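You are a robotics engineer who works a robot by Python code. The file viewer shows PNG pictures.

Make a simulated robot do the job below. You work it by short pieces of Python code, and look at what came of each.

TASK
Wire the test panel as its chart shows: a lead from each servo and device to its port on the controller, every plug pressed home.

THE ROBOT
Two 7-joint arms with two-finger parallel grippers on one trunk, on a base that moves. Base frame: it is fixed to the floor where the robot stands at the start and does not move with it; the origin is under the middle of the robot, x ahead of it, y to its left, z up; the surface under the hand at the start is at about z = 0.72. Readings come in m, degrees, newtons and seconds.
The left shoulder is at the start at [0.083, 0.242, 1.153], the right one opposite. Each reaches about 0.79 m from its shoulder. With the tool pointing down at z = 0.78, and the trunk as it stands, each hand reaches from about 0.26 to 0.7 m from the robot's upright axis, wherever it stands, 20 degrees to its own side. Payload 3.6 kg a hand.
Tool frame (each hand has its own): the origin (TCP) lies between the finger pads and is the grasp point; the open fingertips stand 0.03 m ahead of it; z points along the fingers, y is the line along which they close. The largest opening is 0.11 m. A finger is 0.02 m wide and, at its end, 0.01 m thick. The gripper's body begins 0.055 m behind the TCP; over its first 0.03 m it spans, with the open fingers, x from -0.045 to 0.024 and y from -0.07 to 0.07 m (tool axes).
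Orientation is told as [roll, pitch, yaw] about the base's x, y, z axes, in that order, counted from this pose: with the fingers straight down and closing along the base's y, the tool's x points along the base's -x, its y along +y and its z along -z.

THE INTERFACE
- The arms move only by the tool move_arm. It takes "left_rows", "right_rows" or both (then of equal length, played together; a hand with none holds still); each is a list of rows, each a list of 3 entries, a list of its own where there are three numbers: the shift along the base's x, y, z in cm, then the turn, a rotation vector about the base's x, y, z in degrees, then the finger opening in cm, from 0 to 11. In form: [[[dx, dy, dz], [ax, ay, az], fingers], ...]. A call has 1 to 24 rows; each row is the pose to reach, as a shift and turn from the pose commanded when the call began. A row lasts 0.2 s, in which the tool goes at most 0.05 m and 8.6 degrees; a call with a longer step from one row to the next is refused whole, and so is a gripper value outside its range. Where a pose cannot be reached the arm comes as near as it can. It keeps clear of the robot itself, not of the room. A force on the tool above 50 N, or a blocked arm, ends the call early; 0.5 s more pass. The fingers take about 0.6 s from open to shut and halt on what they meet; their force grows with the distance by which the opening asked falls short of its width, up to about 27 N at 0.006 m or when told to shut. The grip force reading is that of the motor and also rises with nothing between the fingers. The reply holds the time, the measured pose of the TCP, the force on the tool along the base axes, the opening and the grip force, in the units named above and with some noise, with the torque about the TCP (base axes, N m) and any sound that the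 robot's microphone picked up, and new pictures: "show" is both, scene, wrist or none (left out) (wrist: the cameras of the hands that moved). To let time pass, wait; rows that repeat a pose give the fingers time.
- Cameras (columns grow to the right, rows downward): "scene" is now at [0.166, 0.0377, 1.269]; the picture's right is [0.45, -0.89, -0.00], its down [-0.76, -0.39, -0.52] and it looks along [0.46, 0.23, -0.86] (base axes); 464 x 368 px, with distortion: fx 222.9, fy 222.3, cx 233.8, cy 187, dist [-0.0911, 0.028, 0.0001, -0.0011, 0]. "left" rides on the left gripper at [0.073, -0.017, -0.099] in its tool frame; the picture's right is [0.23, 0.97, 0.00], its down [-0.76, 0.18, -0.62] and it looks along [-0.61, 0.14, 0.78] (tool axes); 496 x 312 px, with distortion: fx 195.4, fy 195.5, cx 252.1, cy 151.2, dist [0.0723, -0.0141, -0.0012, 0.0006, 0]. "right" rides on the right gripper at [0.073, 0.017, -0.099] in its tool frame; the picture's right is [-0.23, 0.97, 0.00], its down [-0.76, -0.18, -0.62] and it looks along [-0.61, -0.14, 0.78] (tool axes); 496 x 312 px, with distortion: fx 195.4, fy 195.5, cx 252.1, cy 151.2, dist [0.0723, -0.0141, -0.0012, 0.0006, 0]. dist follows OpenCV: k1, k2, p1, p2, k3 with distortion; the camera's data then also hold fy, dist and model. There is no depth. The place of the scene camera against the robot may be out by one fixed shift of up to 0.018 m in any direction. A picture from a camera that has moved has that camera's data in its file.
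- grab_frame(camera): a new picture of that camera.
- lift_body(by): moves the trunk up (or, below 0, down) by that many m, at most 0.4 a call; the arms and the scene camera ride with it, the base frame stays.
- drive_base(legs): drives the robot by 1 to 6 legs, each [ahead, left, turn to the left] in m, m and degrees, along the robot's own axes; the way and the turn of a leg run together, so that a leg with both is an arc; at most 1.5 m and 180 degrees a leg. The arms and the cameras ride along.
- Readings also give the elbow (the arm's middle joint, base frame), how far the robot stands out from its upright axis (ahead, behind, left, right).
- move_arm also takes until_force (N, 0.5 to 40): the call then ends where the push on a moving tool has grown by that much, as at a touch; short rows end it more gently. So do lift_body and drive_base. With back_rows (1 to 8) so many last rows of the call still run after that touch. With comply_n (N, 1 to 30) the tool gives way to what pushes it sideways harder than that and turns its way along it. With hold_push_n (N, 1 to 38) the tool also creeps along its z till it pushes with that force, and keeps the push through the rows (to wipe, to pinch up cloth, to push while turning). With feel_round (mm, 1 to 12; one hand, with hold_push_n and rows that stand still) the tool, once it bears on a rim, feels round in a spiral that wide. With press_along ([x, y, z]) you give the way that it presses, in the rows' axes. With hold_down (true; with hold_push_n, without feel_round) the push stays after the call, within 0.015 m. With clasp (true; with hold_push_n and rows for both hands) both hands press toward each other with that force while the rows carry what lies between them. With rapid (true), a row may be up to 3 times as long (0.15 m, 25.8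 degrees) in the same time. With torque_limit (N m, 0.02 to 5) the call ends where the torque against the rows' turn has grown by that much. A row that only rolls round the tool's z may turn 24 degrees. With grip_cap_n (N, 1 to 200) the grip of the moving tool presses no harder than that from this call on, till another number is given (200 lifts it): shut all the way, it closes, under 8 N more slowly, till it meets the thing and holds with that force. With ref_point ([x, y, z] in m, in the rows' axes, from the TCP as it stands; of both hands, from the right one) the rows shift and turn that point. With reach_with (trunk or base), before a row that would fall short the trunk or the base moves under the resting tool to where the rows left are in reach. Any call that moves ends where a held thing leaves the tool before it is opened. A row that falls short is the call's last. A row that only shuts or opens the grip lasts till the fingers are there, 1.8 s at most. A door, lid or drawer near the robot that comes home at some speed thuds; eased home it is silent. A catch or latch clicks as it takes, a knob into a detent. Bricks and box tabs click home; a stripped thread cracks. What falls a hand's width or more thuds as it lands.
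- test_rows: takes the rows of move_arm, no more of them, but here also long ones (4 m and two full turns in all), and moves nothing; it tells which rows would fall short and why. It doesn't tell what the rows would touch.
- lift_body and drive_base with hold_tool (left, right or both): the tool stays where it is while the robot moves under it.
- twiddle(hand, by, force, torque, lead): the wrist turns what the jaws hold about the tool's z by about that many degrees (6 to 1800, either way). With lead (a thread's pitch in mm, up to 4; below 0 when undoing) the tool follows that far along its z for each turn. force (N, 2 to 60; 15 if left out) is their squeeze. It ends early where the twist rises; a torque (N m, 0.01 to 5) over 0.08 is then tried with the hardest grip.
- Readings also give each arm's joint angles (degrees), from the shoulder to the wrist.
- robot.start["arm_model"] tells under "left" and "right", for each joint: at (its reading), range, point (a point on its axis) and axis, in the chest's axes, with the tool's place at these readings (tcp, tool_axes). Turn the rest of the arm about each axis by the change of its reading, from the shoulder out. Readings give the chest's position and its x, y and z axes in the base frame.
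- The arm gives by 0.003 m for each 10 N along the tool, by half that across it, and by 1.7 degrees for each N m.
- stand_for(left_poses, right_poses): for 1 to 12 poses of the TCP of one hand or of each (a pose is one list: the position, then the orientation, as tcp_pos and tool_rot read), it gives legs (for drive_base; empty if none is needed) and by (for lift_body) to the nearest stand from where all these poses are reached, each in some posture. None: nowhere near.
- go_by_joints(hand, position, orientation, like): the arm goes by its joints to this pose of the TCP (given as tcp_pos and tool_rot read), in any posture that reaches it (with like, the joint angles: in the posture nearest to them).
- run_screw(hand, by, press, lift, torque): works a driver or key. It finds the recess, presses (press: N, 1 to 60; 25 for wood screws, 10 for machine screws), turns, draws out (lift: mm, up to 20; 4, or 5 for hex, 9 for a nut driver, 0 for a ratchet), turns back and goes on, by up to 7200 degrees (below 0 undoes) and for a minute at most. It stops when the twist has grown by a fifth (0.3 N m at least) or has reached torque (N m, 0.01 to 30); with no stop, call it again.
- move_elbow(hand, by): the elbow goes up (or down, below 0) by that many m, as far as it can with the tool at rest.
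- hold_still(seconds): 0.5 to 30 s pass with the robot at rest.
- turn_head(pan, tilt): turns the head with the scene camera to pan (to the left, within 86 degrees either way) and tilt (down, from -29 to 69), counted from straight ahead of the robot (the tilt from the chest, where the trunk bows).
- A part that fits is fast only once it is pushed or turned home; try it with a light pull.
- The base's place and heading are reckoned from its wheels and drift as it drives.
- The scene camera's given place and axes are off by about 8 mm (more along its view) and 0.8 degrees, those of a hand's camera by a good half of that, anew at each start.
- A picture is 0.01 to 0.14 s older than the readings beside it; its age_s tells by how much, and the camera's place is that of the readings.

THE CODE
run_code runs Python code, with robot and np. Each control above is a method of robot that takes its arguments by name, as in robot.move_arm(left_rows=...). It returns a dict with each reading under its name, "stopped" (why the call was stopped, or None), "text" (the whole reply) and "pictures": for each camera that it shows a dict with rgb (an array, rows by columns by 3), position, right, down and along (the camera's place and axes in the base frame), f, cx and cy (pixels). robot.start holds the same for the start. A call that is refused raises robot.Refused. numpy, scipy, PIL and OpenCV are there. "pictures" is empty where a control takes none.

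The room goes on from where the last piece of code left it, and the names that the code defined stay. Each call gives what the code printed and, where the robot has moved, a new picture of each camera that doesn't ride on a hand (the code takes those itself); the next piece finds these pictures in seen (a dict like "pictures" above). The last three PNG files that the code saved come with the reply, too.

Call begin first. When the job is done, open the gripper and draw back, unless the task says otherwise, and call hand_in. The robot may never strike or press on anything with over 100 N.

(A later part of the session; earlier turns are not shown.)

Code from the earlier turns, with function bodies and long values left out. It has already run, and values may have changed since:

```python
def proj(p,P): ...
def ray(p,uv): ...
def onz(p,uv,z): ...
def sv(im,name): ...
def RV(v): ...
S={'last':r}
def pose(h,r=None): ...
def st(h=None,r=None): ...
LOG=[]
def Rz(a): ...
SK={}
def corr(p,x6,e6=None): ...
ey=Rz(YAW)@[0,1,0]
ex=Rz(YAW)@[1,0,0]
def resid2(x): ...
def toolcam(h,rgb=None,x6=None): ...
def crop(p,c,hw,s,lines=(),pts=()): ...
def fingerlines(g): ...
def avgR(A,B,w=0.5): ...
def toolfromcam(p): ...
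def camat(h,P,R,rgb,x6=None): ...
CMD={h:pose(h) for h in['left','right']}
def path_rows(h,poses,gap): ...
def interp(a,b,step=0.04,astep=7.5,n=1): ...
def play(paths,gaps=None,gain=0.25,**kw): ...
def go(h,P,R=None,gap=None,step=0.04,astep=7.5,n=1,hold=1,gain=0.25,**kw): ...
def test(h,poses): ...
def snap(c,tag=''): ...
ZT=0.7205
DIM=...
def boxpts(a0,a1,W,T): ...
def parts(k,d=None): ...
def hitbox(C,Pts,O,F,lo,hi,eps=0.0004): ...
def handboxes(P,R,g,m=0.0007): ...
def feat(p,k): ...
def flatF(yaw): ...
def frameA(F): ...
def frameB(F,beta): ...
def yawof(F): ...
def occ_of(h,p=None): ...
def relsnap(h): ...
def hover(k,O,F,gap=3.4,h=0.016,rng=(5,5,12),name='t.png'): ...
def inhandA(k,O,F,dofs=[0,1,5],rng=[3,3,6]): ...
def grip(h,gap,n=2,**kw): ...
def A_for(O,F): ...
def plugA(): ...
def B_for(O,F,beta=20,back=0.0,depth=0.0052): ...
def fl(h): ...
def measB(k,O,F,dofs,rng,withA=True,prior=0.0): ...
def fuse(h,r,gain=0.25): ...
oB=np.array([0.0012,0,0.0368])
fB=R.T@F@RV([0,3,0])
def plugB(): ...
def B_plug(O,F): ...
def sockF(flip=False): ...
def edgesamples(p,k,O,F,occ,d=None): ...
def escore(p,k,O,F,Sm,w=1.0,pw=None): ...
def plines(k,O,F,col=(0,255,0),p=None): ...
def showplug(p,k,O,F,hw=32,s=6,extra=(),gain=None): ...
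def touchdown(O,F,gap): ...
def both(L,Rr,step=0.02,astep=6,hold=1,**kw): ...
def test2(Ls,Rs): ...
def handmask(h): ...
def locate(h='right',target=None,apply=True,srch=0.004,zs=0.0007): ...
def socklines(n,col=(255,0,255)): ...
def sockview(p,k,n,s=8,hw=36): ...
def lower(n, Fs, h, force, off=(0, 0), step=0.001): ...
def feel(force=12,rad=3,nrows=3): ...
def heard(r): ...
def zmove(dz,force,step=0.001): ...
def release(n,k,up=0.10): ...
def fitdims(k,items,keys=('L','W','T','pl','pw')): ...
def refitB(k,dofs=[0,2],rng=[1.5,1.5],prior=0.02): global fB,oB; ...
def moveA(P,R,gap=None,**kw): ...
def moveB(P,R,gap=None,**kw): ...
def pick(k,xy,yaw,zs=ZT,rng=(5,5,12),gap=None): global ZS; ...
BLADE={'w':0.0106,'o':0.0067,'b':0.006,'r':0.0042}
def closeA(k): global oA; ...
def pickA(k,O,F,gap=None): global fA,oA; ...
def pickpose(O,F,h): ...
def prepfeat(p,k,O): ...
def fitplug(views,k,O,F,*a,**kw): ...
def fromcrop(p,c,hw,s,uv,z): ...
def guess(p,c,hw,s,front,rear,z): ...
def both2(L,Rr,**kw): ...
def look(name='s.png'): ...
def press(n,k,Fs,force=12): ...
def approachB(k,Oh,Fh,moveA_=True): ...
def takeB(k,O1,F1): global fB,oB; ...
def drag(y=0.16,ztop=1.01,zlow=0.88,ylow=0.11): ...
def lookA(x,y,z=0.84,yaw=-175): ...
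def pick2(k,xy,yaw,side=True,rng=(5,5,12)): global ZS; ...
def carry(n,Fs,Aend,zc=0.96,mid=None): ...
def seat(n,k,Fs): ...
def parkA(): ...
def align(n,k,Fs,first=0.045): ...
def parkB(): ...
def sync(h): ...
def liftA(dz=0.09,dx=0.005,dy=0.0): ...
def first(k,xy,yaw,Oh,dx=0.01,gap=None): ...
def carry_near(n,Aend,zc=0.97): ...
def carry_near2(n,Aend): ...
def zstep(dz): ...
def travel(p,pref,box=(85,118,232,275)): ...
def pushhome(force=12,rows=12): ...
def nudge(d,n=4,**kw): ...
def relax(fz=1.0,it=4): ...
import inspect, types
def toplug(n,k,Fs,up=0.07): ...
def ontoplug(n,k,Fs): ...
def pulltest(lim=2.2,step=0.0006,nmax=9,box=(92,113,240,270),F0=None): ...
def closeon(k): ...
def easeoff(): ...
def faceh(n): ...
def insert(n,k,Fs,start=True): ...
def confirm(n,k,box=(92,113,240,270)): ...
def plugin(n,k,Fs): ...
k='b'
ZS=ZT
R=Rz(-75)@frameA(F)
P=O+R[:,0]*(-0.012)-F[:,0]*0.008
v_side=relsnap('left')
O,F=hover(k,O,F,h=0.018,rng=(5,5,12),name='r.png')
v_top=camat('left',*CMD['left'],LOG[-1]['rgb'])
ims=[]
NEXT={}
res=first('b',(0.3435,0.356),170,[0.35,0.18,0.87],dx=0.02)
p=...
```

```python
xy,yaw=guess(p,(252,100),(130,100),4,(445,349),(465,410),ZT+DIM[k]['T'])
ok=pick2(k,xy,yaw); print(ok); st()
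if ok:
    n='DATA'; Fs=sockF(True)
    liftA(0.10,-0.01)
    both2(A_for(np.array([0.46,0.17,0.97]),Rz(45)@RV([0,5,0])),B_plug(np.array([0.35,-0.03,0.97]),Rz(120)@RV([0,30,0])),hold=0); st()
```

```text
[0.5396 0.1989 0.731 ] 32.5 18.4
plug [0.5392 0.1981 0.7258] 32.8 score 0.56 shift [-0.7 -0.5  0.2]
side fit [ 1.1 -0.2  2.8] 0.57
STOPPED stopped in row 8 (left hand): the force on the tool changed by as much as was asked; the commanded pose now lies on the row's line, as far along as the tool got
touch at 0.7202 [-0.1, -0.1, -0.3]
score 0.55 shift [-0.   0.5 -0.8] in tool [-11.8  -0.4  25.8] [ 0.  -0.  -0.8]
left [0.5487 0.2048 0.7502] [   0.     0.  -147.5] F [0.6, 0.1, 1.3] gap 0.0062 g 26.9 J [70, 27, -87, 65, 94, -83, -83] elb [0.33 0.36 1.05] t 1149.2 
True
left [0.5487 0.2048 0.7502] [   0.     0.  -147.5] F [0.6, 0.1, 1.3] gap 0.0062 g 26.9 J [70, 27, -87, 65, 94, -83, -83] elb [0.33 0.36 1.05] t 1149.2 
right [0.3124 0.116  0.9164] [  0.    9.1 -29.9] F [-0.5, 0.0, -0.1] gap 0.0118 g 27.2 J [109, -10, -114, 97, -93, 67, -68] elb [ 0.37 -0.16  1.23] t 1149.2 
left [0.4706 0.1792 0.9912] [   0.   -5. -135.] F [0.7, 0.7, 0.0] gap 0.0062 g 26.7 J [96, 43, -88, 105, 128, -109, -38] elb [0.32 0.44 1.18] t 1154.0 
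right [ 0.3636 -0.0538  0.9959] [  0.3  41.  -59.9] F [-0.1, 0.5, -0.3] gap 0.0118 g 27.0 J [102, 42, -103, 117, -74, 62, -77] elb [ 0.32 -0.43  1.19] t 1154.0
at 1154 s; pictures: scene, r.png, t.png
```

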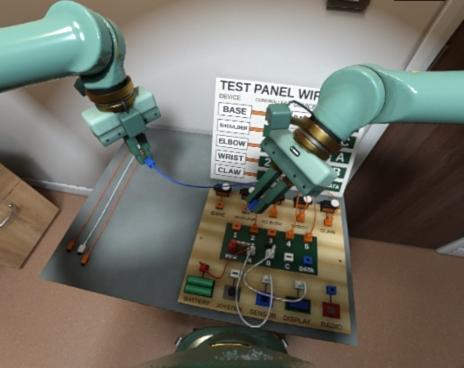

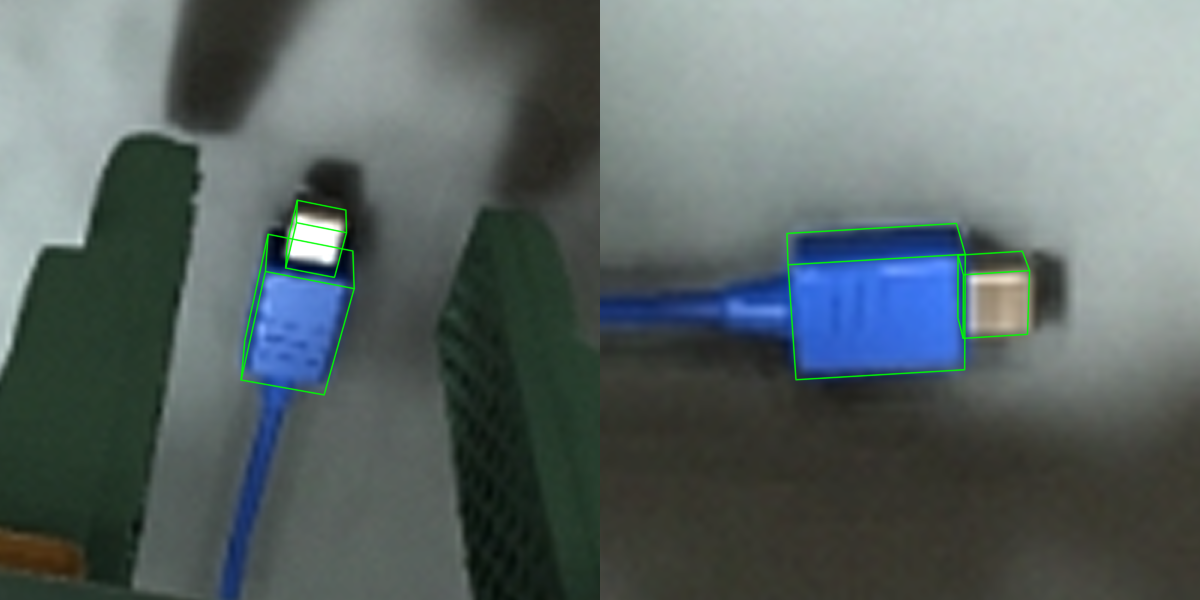

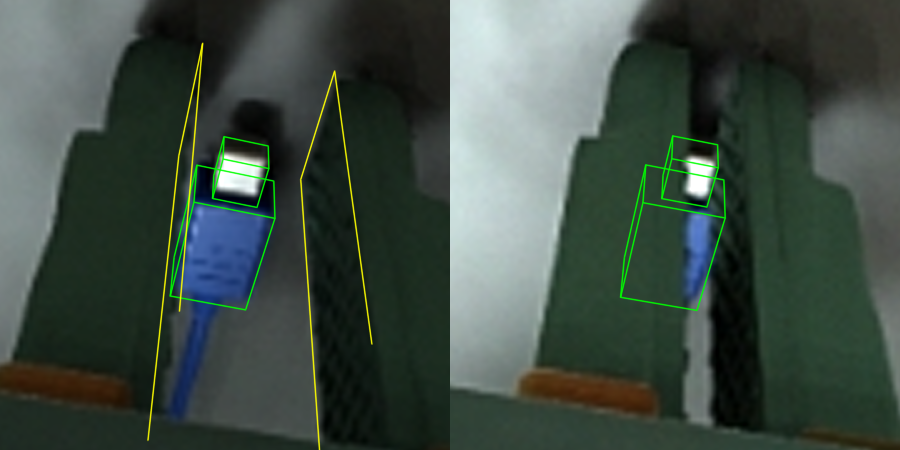

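```python
carry_near2(n,[0.34,0.02,0.88])
```

```text
left [0.3439 0.0349 0.902 ] [ 1.000e-01 -1.190e+01 -1.045e+02] F [0.4, -0.2, 0.2] gap 0.0062 g 27.2 J [88, 28, -99, 122, 101, -85, 16] elb [0.36 0.36 1.13] t 1160.9 
right [ 0.3384 -0.1938  0.8757] [  0.2 -19.2 170.1] F [0.1, -0.1, 0.0] gap 0.0118 g 27.6 J [96, 47, -114, 119, -109, 85, 53] elb [ 0.3  -0.45  1.17] t 1160.9
at 1161 s; pictures: scene, l.png, r.png, s.png
```

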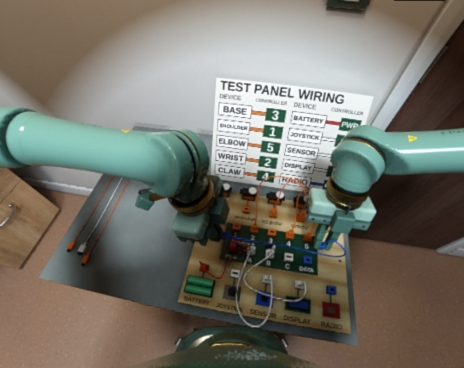

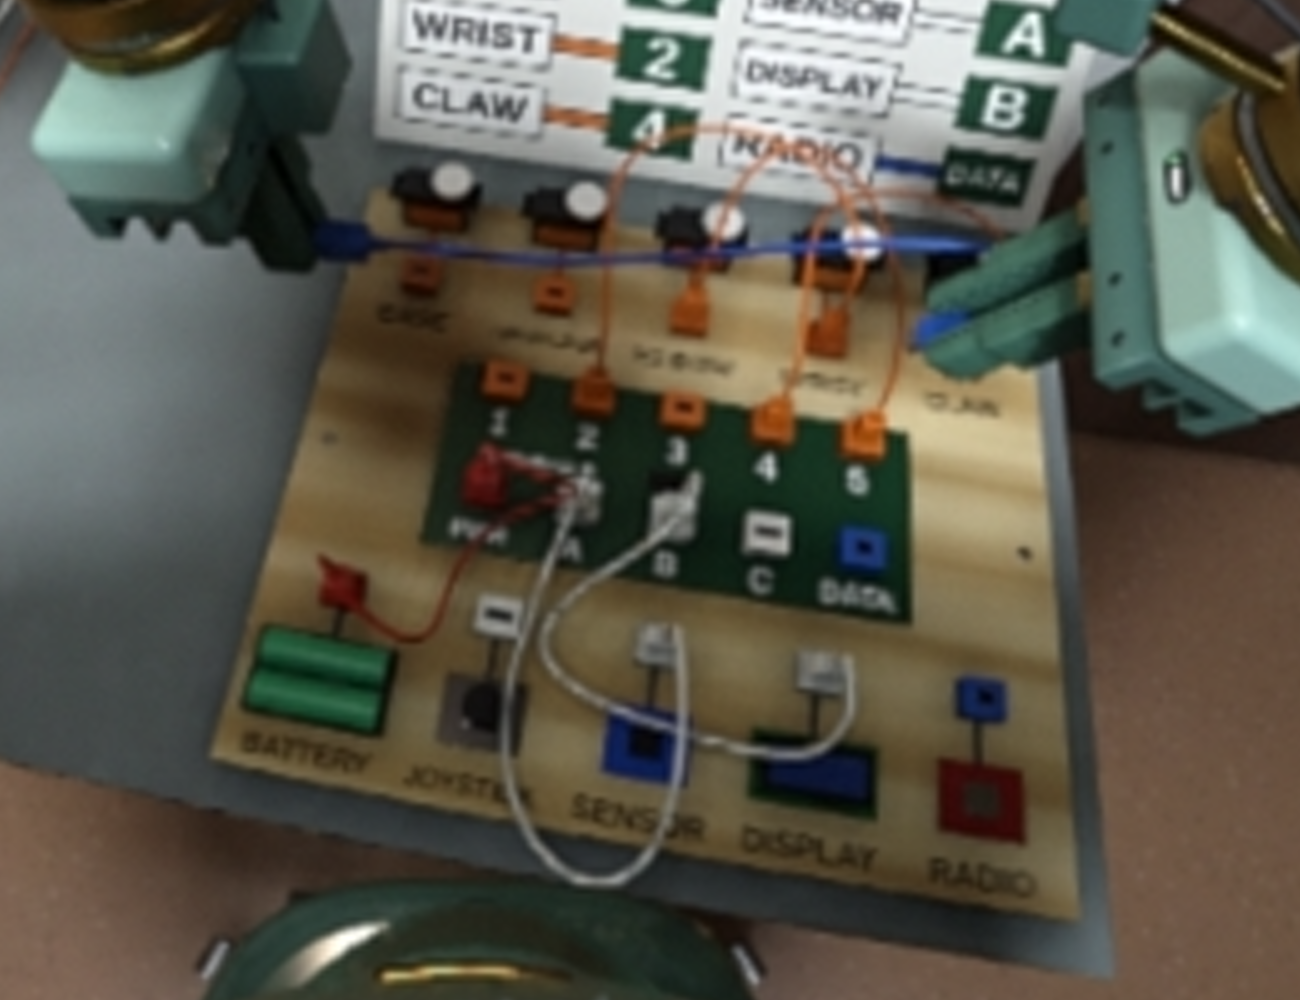

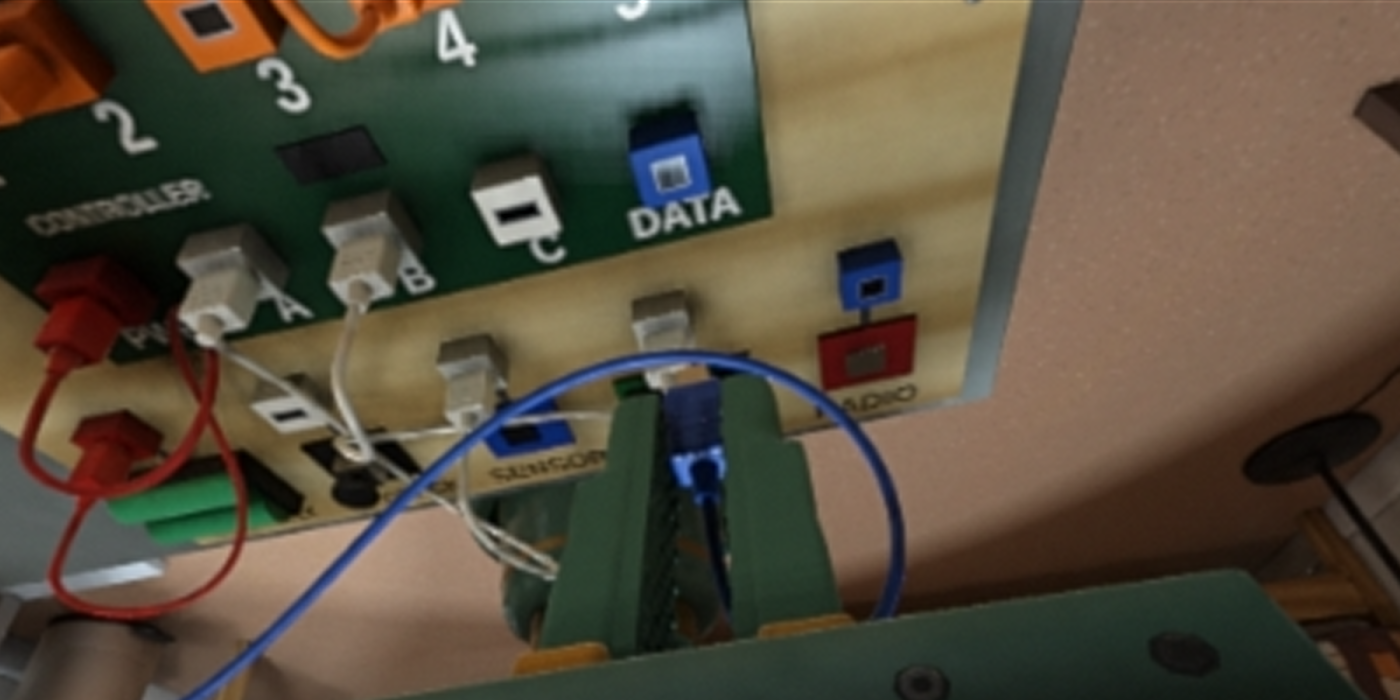

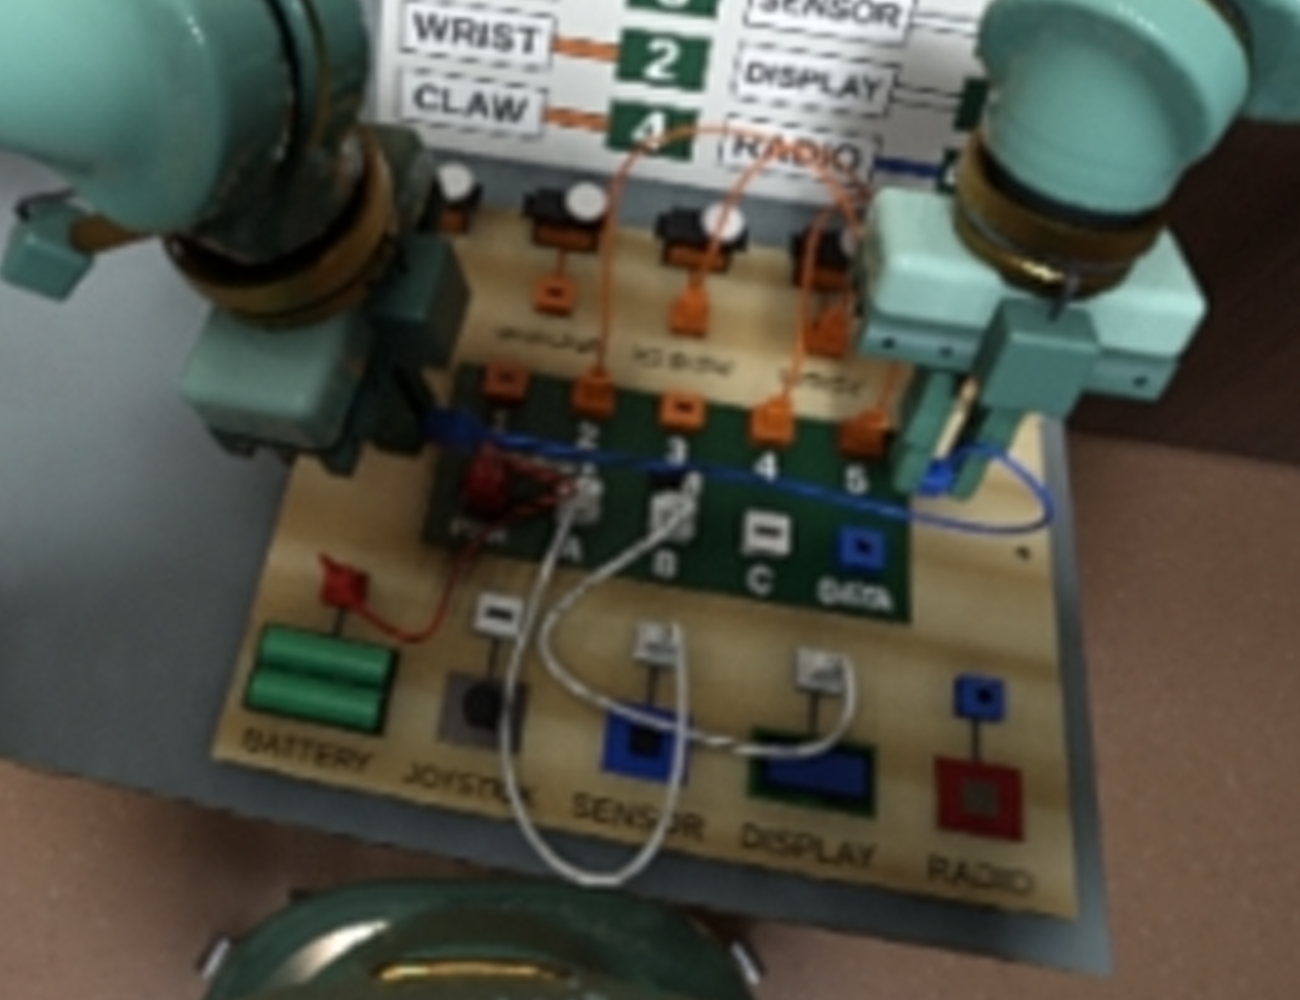

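```python
pr=[q for q in LOG if q.get('cam')=='right' or q.get('hand')=='right']
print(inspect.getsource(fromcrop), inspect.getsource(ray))
pr=snap('right'); ps=snap('scene')
def croppx(c,hw,s,q): return np.array([c[0]-hw[0]+q[0]/s-0.5,c[1]-hw[1]+q[1]/s-0.5])
def rayw(p,uv):
    a=onz(p,uv,0.0) ; a=np.asarray(a).reshape(-1)[:3]; d=a-p['position']; return p['position'],d/np.linalg.norm(d)
def meet(p1,u1,p2,curve):
    o1,d1=rayw(p1,u1); best=None
    for a,b in zip(curve[:-1],curve[1:]):
        for t in np.linspace(0,1,15):
            o2,d2=rayw(p2,np.array(a)*(1-t)+np.array(b)*t); s=np.linalg.lstsq(np.c_[d1,-d2],o2-o1,rcond=None)[0]; e=np.linalg.norm(o1+d1*s[0]-o2-d2*s[1])
            if best is None or e<best[0]: best=(e,o1+d1*s[0])
    return best
cur=[croppx((265,250),(130,100),5,q) for q in [(600,450),(700,470),(800,492),(900,517),(980,528),(1030,527),(1050,510)]]
for q in [(400,500),(550,390),(680,355),(800,385)]:
    e,X=meet(pr,croppx((252,100),(200,100),3.5,q),ps,cur); d=X-plugB()[0]; print(round(e*1000,1),np.round([d@ex,d@ey,d[2]],3))
```

```text
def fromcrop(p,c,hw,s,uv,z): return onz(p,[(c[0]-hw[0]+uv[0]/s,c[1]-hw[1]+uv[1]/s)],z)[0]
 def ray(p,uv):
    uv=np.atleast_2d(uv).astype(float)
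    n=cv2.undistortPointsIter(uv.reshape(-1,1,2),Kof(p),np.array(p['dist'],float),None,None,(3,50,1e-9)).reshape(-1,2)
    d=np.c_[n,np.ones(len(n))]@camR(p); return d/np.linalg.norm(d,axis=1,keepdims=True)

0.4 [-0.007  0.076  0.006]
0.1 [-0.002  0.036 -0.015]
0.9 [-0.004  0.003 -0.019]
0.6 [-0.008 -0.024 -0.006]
at 1161 s; pictures: none, as the robot has not moved
```

```python
for pos in ([0.275,0.025,0.88],[0.29,0.025,0.875],[0.305,0.03,0.875]):
    try:
        moveA(*A_for(np.array(pos),Rz(95)@RV([0,8,0])),step=0.015); print(pos); break
    except RuntimeError: pass
st(); p=snap('right'); sv(crop(p,(252,100),(200,100),3.5),'r.png'); look()
```

```text
[0.275, 0.025, 0.88]
left [0.2738 0.039  0.901 ] [  0.   -8.2 -85.2] F [0.0, 0.1, -0.4] gap 0.0062 g 26.8 J [91, 22, -106, 135, 93, -89, 57] elb [0.36 0.33 1.14] t 1162.5 
right [ 0.3388 -0.1937  0.8754] [  0.2 -19.2 170.2] F [-0.1, 0.1, -0.9] gap 0.0118 g 27.0 J [96, 47, -114, 119, -109, 85, 53] elb [ 0.3  -0.45  1.17] t 1162.5
at 1162 s; pictures: scene, r.png, s.png
```

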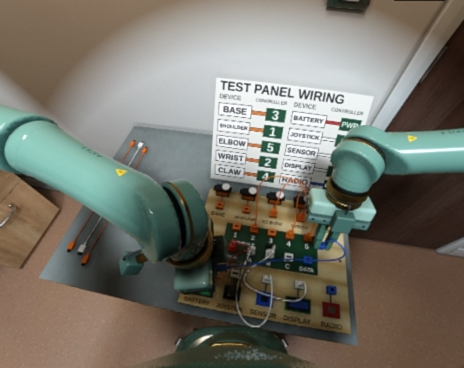

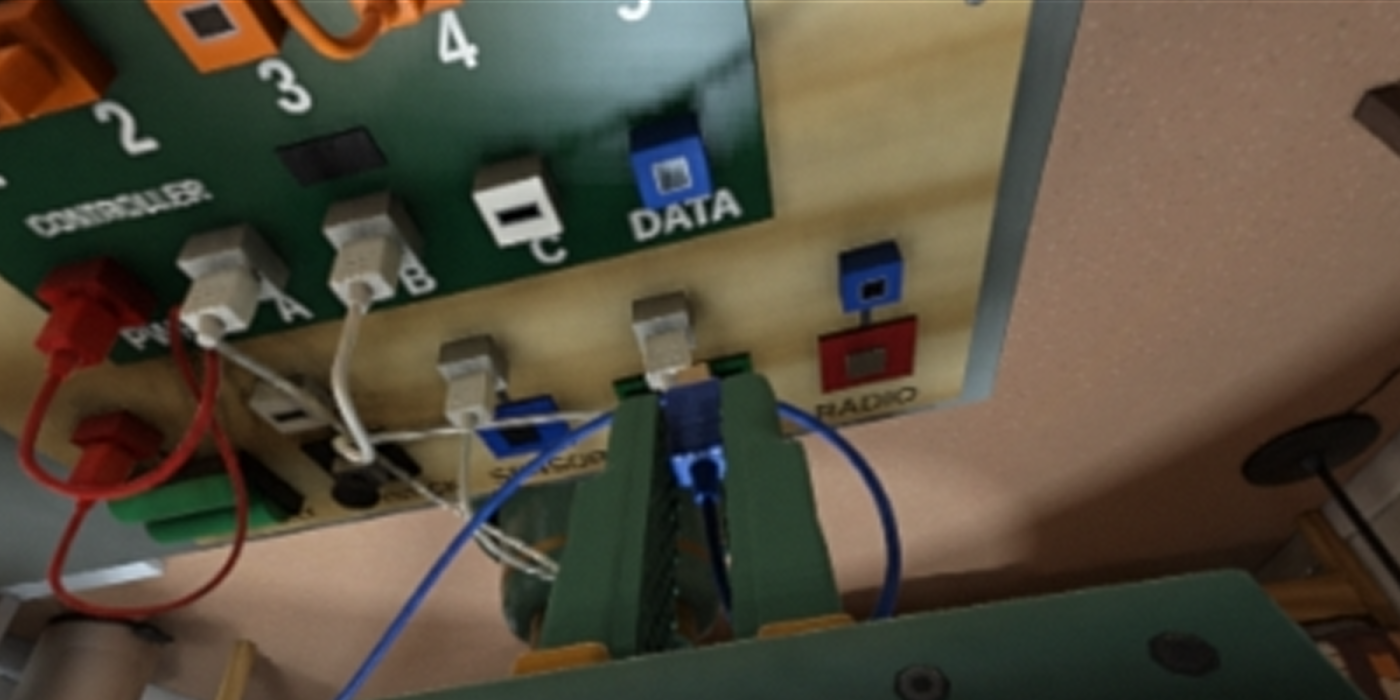

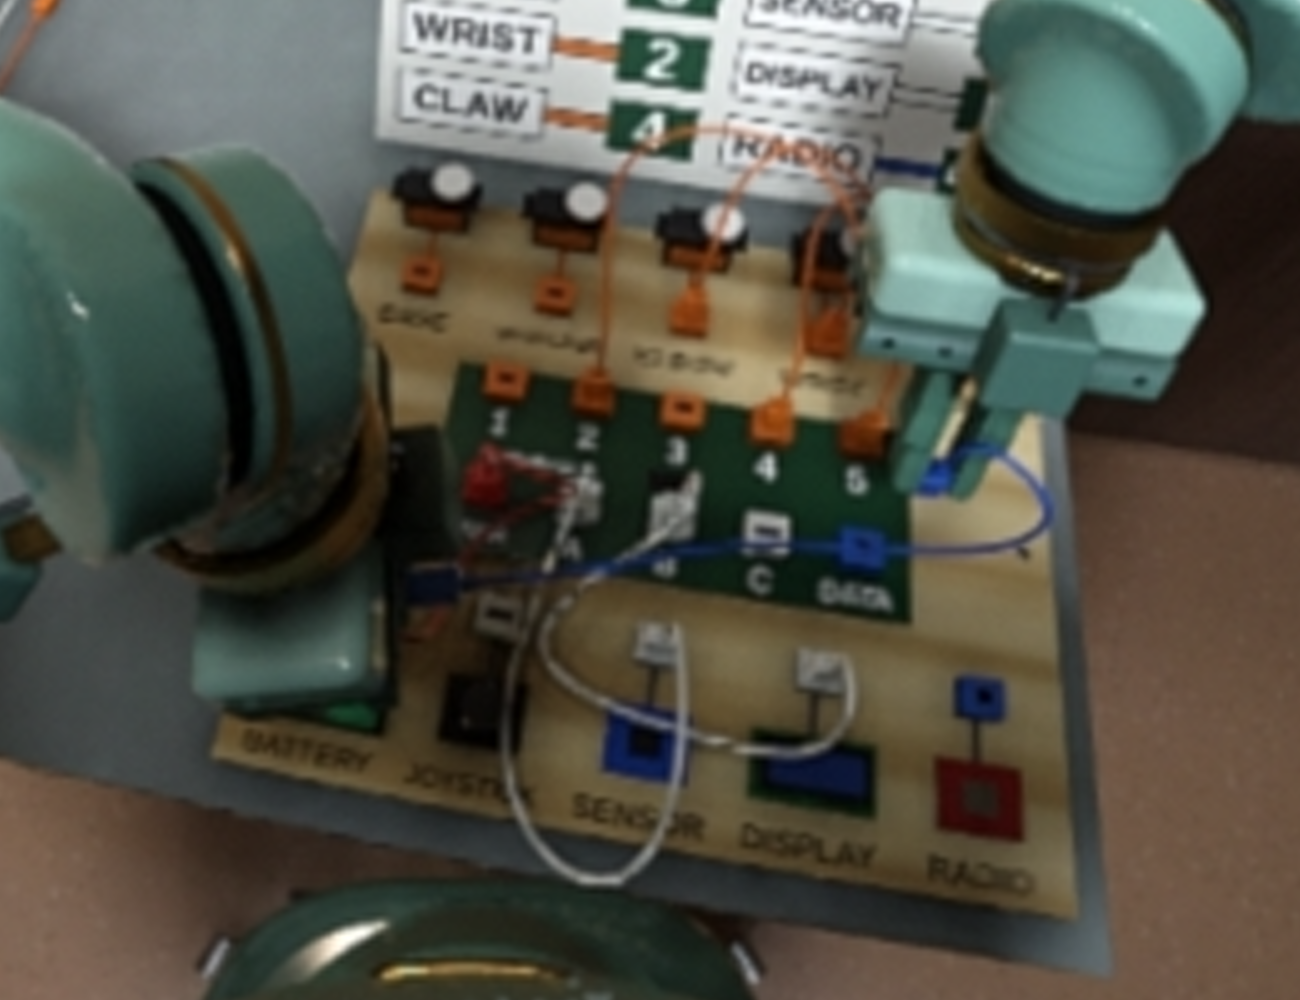

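```python
both2(A_for(np.array([0.275,0.005,0.875]),Rz(95)@RV([0,8,0])),B_plug(SK[n]+[0.003,0,0.05],Fs),hold=0)
align(n,k,Fs); print(np.round(oB*1000,1),np.degrees(np.arctan2(fB[0,0],fB[2,0]))); look()
```

```text
refit [ 0.5 -0.6] score 0.71
holes {'3': [-1.1, -0.4], 'C': [-0.9, 0.3], 'JOYSTICK': [0.5, -1.2], 'RADIO': [-1.4, 0.2]} corr [ 1.2 -0.4  0.3]
holes {'3': [0.4, -0.2], 'C': [0.2, -0.0], 'JOYSTICK': [1.6, -1.0], 'RADIO': [-1.2, -0.8]} corr [-0.4  0.4 -0.3]
right [ 0.3375 -0.1938  0.7975] [ -0.4 -18.9 170.3] F [0.2, -0.4, 0.5] gap 0.0118 g 26.5 J [86, 44, -116, 111, -114, 77, 54] elb [ 0.31 -0.44  1.13] t 1167.7 
[ 1.9  0.  37.4] 18.9969025196113
at 1168 s; pictures: scene, t.png, s.png
```

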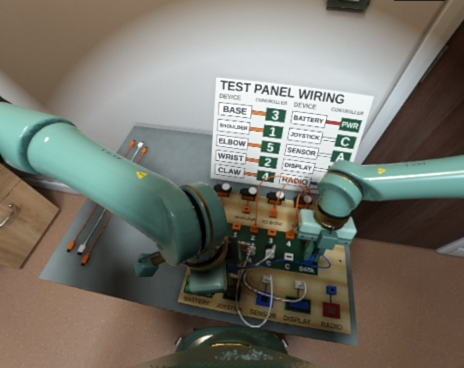

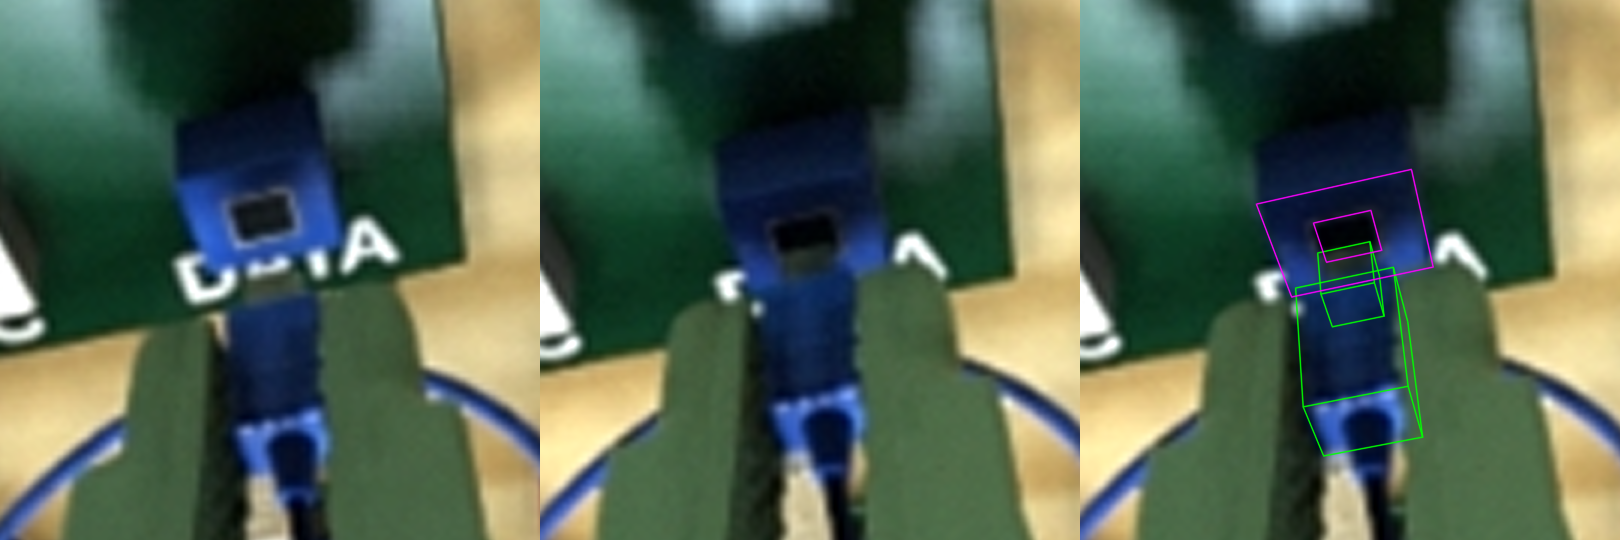

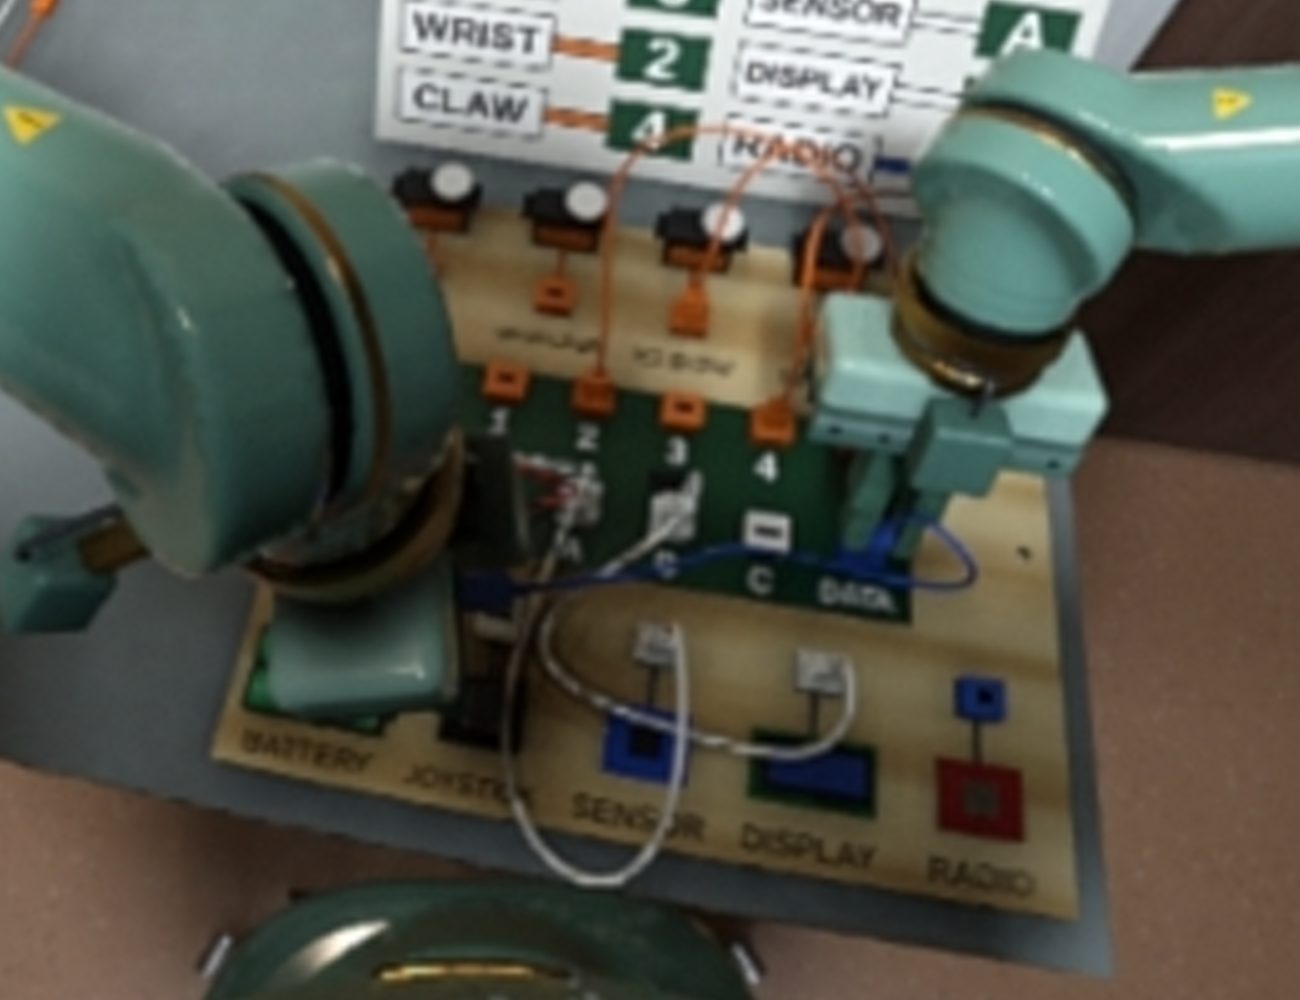

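```python
ok=plugin(n,k,Fs); look()
```

```text
9.6 [0.4, 0.4, 0.5]  | 7.6 [0.4, 1.0, 1.0]  | 7.6 [-0.4, 3.7, 2.8]  | 7.3 [-0.9, 3.6, 3.1]  | 7.3 [-1.1, 3.0, 4.3]  | 7.0 [-1.6, 2.7, 5.5]  | 5.3 [-1.2, -0.1, 8.1]  | 
snap False h 5.3
moved [-1.   0.9 -3. ] turn [-1.3 -0.2 -0.5] F [-1.6, -3.3, -0.5] t 1181.0
['the right tool went since the first touch: [-0.0001, 0.0011, -0.0031]', 'heard: snap', 'stopped in row 3 (right hand): it sank and bears again, or is held from two sides; the commanded pose is now the measured one']
h 2.2
F [-1.5, -3.0, -2.8] []
right [ 0.3382 -0.1919  0.7894] [  1.2 -18.6 169.4] F [0.0, -1.2, 0.0] gap 0.0201 g 0.1 J [85, 42, -116, 110, -115, 77, 55] elb [ 0.31 -0.43  1.12] t 1182.2 
d [0. 0. 1.] F [-0.2, -0.7, -0.8] T [0.01, -0.01, 0.03] [] 
right [ 0.3376 -0.191   0.7892] [  1.3 -18.7 169.3] F [-1.2, -0.3, -0.1] gap 0.012 g 27.1 J [85, 42, -116, 110, -115, 77, 55] elb [ 0.31 -0.43  1.12] t 1184.1 
d [0.  0.  0.6] F [-1.0, -0.8, -0.3] T [0.0, 0.02, 0.02] [] 
   z 0.1 pic (1.0, np.float32(-0.02), np.float32(0.03))
d [0.  0.  0.6] F [2.5, -0.2, -4.3] T [-0.01, -0.09, -0.01] [] 
   z 0.2 pic (0.99, np.float32(0.04), np.float32(-0.03))
   mean F [1.8, 0.4, -4.7]
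HOLDS
d [ 0.   0.  -0.8] F [-0.9, -2.8, -0.1] T [-0.12, 0.0, 0.0] [] 
d [ 0.   0.  -0.8] F [-0.5, -0.7, 1.2] T [-0.03, 0.04, -0.01] [] 
right [ 0.3382 -0.1905  0.7893] [  1.  -18.6 169.5] F [0.0, -0.1, -0.3] gap 0.0272 g 0.1 J [85, 42, -116, 110, -115, 77, 55] elb [ 0.31 -0.43  1.12] t 1189.1
at 1195 s; pictures: scene, t.png, r.png, s.png
```

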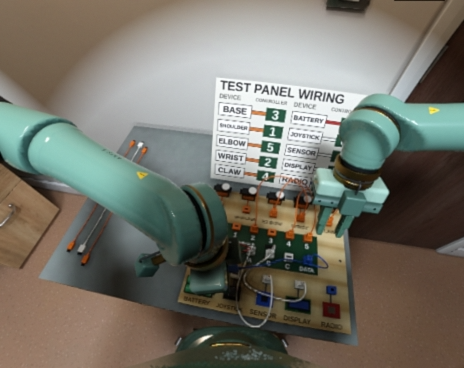

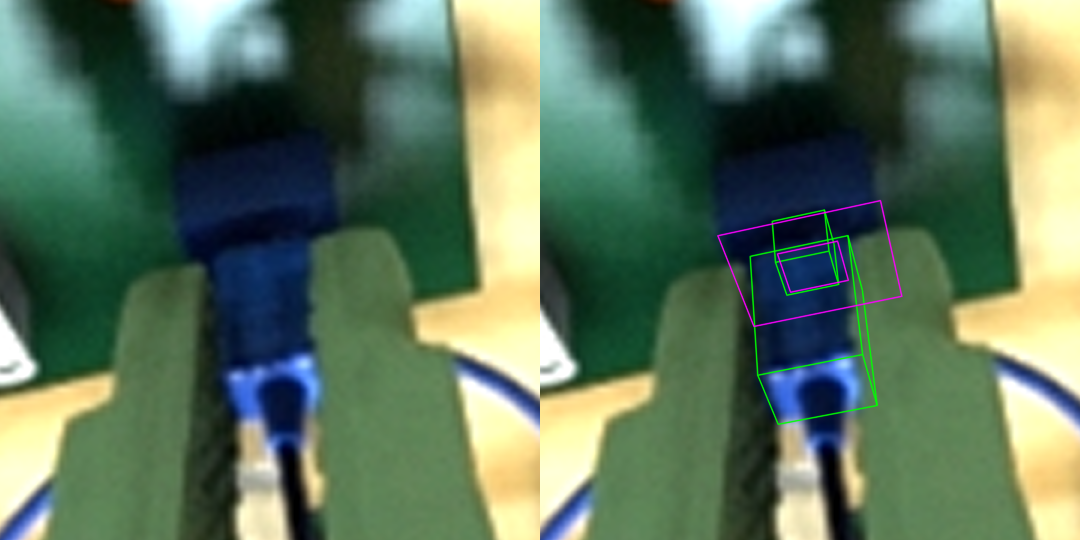

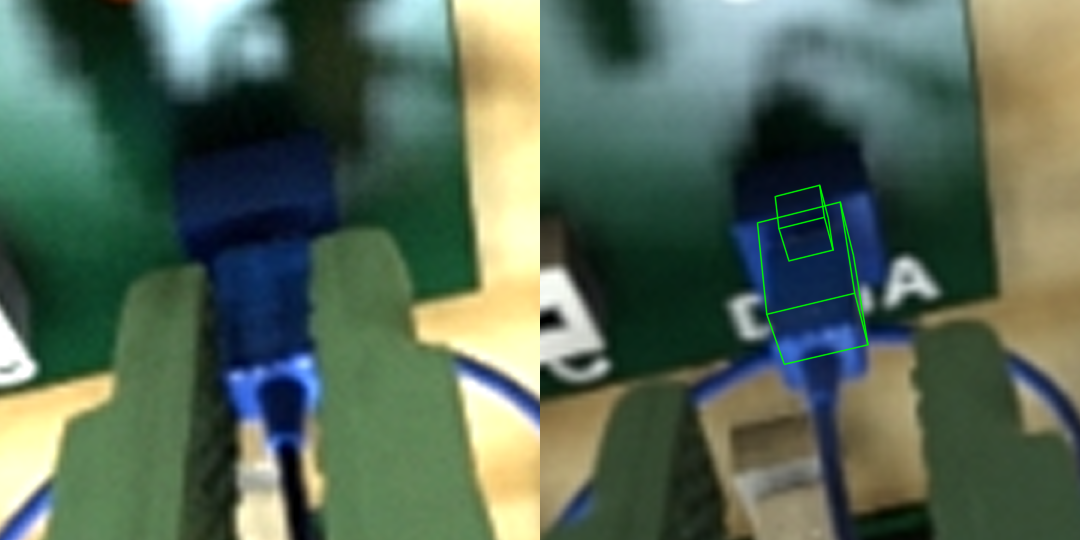

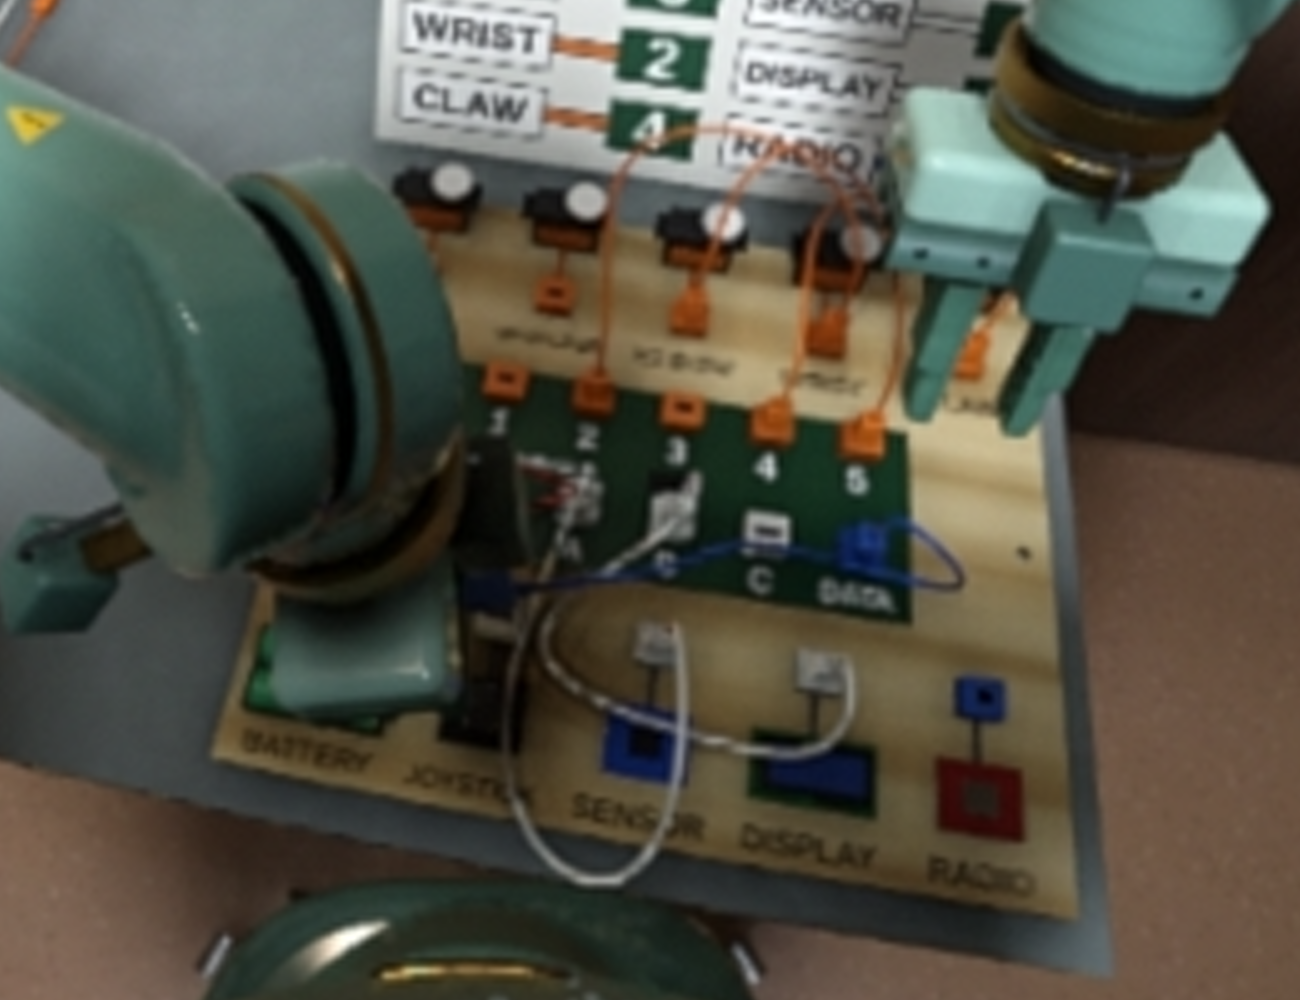

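```python
p=toplug(n,k,Fs,up=0.03)
P,R=B_plug(SK[n],Fs); go('right',P-R[:,2]*0.012,R,step=0.006,hold=3,gain=0); p,d=locate('right',n)
c=proj(p,SK[n]+[0,0,0.005])[0]; q=dict(p,rgb=np.clip(np.asarray(p['rgb'])*2.0,0,255))
sv(np.hstack([crop(q,c,30,11),crop(q,c,30,11,plines(k,SK[n],Fs,p=p)+socklines(n))]),'t.png')
```

```text
holes {'C': [-1.7, -0.6], 'JOYSTICK': [-1.3, -0.5], 'RADIO': [-2.5, -1.3]} corr [ 1.4  0.6 -0.4]
right [ 0.3489 -0.1948  0.8189] [  0.  -18.7 170.4] F [0.3, -0.4, 0.1] gap 0.0272 g 0.0 J [89, 44, -115, 111, -112, 80, 52] elb [ 0.31 -0.44  1.13] t 1197.7 
holes {'3': [0.1, 0.1], 'C': [-0.2, 0.2], 'JOYSTICK': [0.4, 0.5], 'RADIO': [-1.0, -0.2]} corr [-0.2  0.  -0.3]
at 1199 s; pictures: scene, t.png
```

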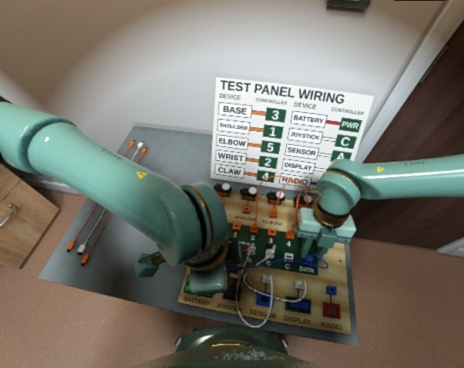

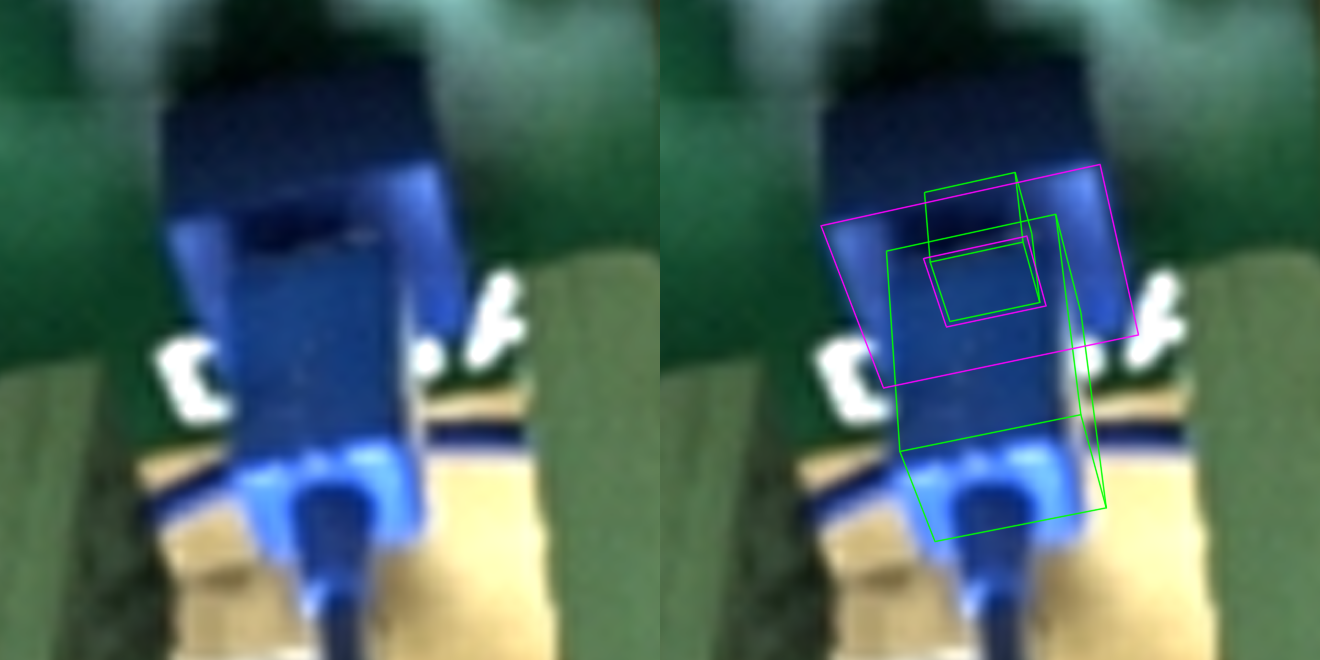

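```python
P,R=B_plug(SK[n]+[0,0,0.002],Fs); go('right',P,R,step=0.004,hold=2,gain=0); closeon(k)
pref=snap('right'); z0=pose('right')[0][2]; ims=[crop(pref,(254,128),(40,45),6)]
for i in range(10):
    r=nudge([0,0,-0.0007]); p=snap('right'); print('   z',round((r['right_tcp_pos'][2]-z0)*1000,1),'pic',travel(p,pref,(92,113,240,270)))
    if r['right_ft_force'][2]>10.5: break
ims.append(crop(p,(254,128),(40,45),6)); sv(np.clip(np.hstack(ims)*1.8,0,255),'t.png')
```

```text
right [ 0.3373 -0.1935  0.7874] [  0.  -18.6 169.8] F [-0.3, 0.6, -0.6] gap 0.0158 g 0.5 J [85, 43, -116, 110, -115, 77, 54] elb [ 0.31 -0.44  1.11] t 1201.1 
right [ 0.3378 -0.1936  0.7871] [  0.  -18.7 169.9] F [0.1, 0.7, 2.4] gap 0.0119 g 26.8 J [85, 43, -116, 110, -115, 76, 54] elb [ 0.31 -0.44  1.11] t 1202.1 
d [ 0.   0.  -0.7] F [0.2, 0.9, 0.4] T [0.04, 0.0, -0.03] [] 
   z 0.0 pic (0.99, np.float32(0.01), np.float32(-0.01))
d [ 0.   0.  -0.7] F [-0.7, -0.2, 4.2] T [0.03, 0.05, 0.01] [] 
   z 0.0 pic (0.99, np.float32(0.03), np.float32(0.02))
d [ 0.   0.  -0.7] F [1.2, -0.5, 3.5] T [0.04, 0.02, 0.01] [] 
   z 0.0 pic (0.99, np.float32(-0.02), np.float32(-0.01))
d [ 0.   0.  -0.7] F [1.0, -2.9, 6.4] T [-0.08, 0.03, -0.03] [] 
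   z -0.1 pic (0.99, np.float32(-0.05), np.float32(0.06))
d [ 0.   0.  -0.7] F [-0.4, -1.0, 8.4] T [-0.08, 0.09, 0.03] [] 
   z -0.4 pic (0.98, np.float32(-0.25), np.float32(0.16))
d [ 0.   0.  -0.7] F [-1.0, -1.6, 7.9] T [-0.06, 0.12, 0.02] [] 
   z -0.4 pic (0.98, np.float32(-0.23), np.float32(0.14))
d [ 0.   0.  -0.7] F [0.0, -3.7, 9.0] T [-0.12, 0.14, 0.04] [] 
   z -0.9 pic (0.98, np.float32(-0.34), np.float32(0.17))
d [ 0.   0.  -0.7] F [0.3, -4.2, 10.6] T [-0.13, 0.1, 0.04] [] 
   z -0.9 pic (0.98, np.float32(-0.33), np.float32(0.21))
Traceback (most recent call last):
  File "code156", line 6, in <module>
    ims.append(crop(p,(254,128),(40,45),6)); sv(np.clip(np.hstack(ims)*1.8,0,255),'t.png')
                                             ~~^^^^^^^^^^^^^^^^^^^^^^^^^^^^^^^^^^^^^^^^^^^
  File "code2", line 34, in sv
    def sv(im,name): Image.fromarray(im).save(name)
                     ~~~~~~~~~~~~~~~^^^^
TypeError: Cannot handle this data type: (1, 1, 3), <f8
at 1209 s; pictures: scene
```

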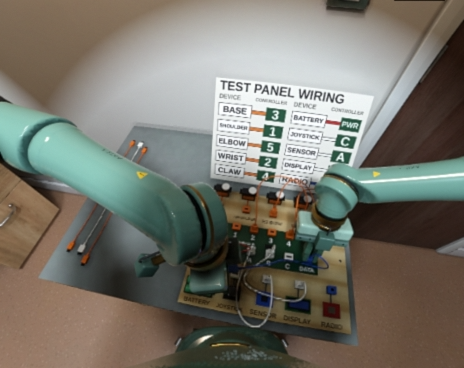

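```python
for i in range(8):
    F=np.array(S['last']['right_ft_force']); r=nudge([F[0]*0.00012,F[1]*0.00012,-0.0007]); p=snap('right'); print('   z',round((r['right_tcp_pos'][2]-z0)*1000,1),'pic',travel(p,pref,(92,113,240,270)))
    if r['right_ft_force'][2]>17: break
ims=[ims[0],crop(p,(254,128),(40,45),6)]; sv(np.clip(np.hstack(ims)*1.8,0,255).astype(np.uint8),'t.png')
```

```text
d [ 0.  -0.5 -0.7] F [0.3, -2.7, 12.8] T [-0.04, 0.12, 0.04] [] 
   z -0.9 pic (0.98, np.float32(-0.32), np.float32(0.22))
d [ 0.  -0.3 -0.7] F [1.0, 1.0, 13.6] T [-0.01, 0.14, 0.0] [] 
   z -0.9 pic (0.97, np.float32(-0.37), np.float32(0.24))
d [ 0.1  0.1 -0.7] F [0.5, 0.5, 13.8] T [0.01, 0.18, 0.01] [] 
   z -0.9 pic (0.97, np.float32(-0.36), np.float32(0.3))
d [ 0.1  0.1 -0.7] F [0.5, 0.6, 18.0] T [0.03, 0.24, -0.02] [] 
   z -0.9 pic (0.97, np.float32(-0.35), np.float32(0.24))
at 1213 s; pictures: scene, t.png
```

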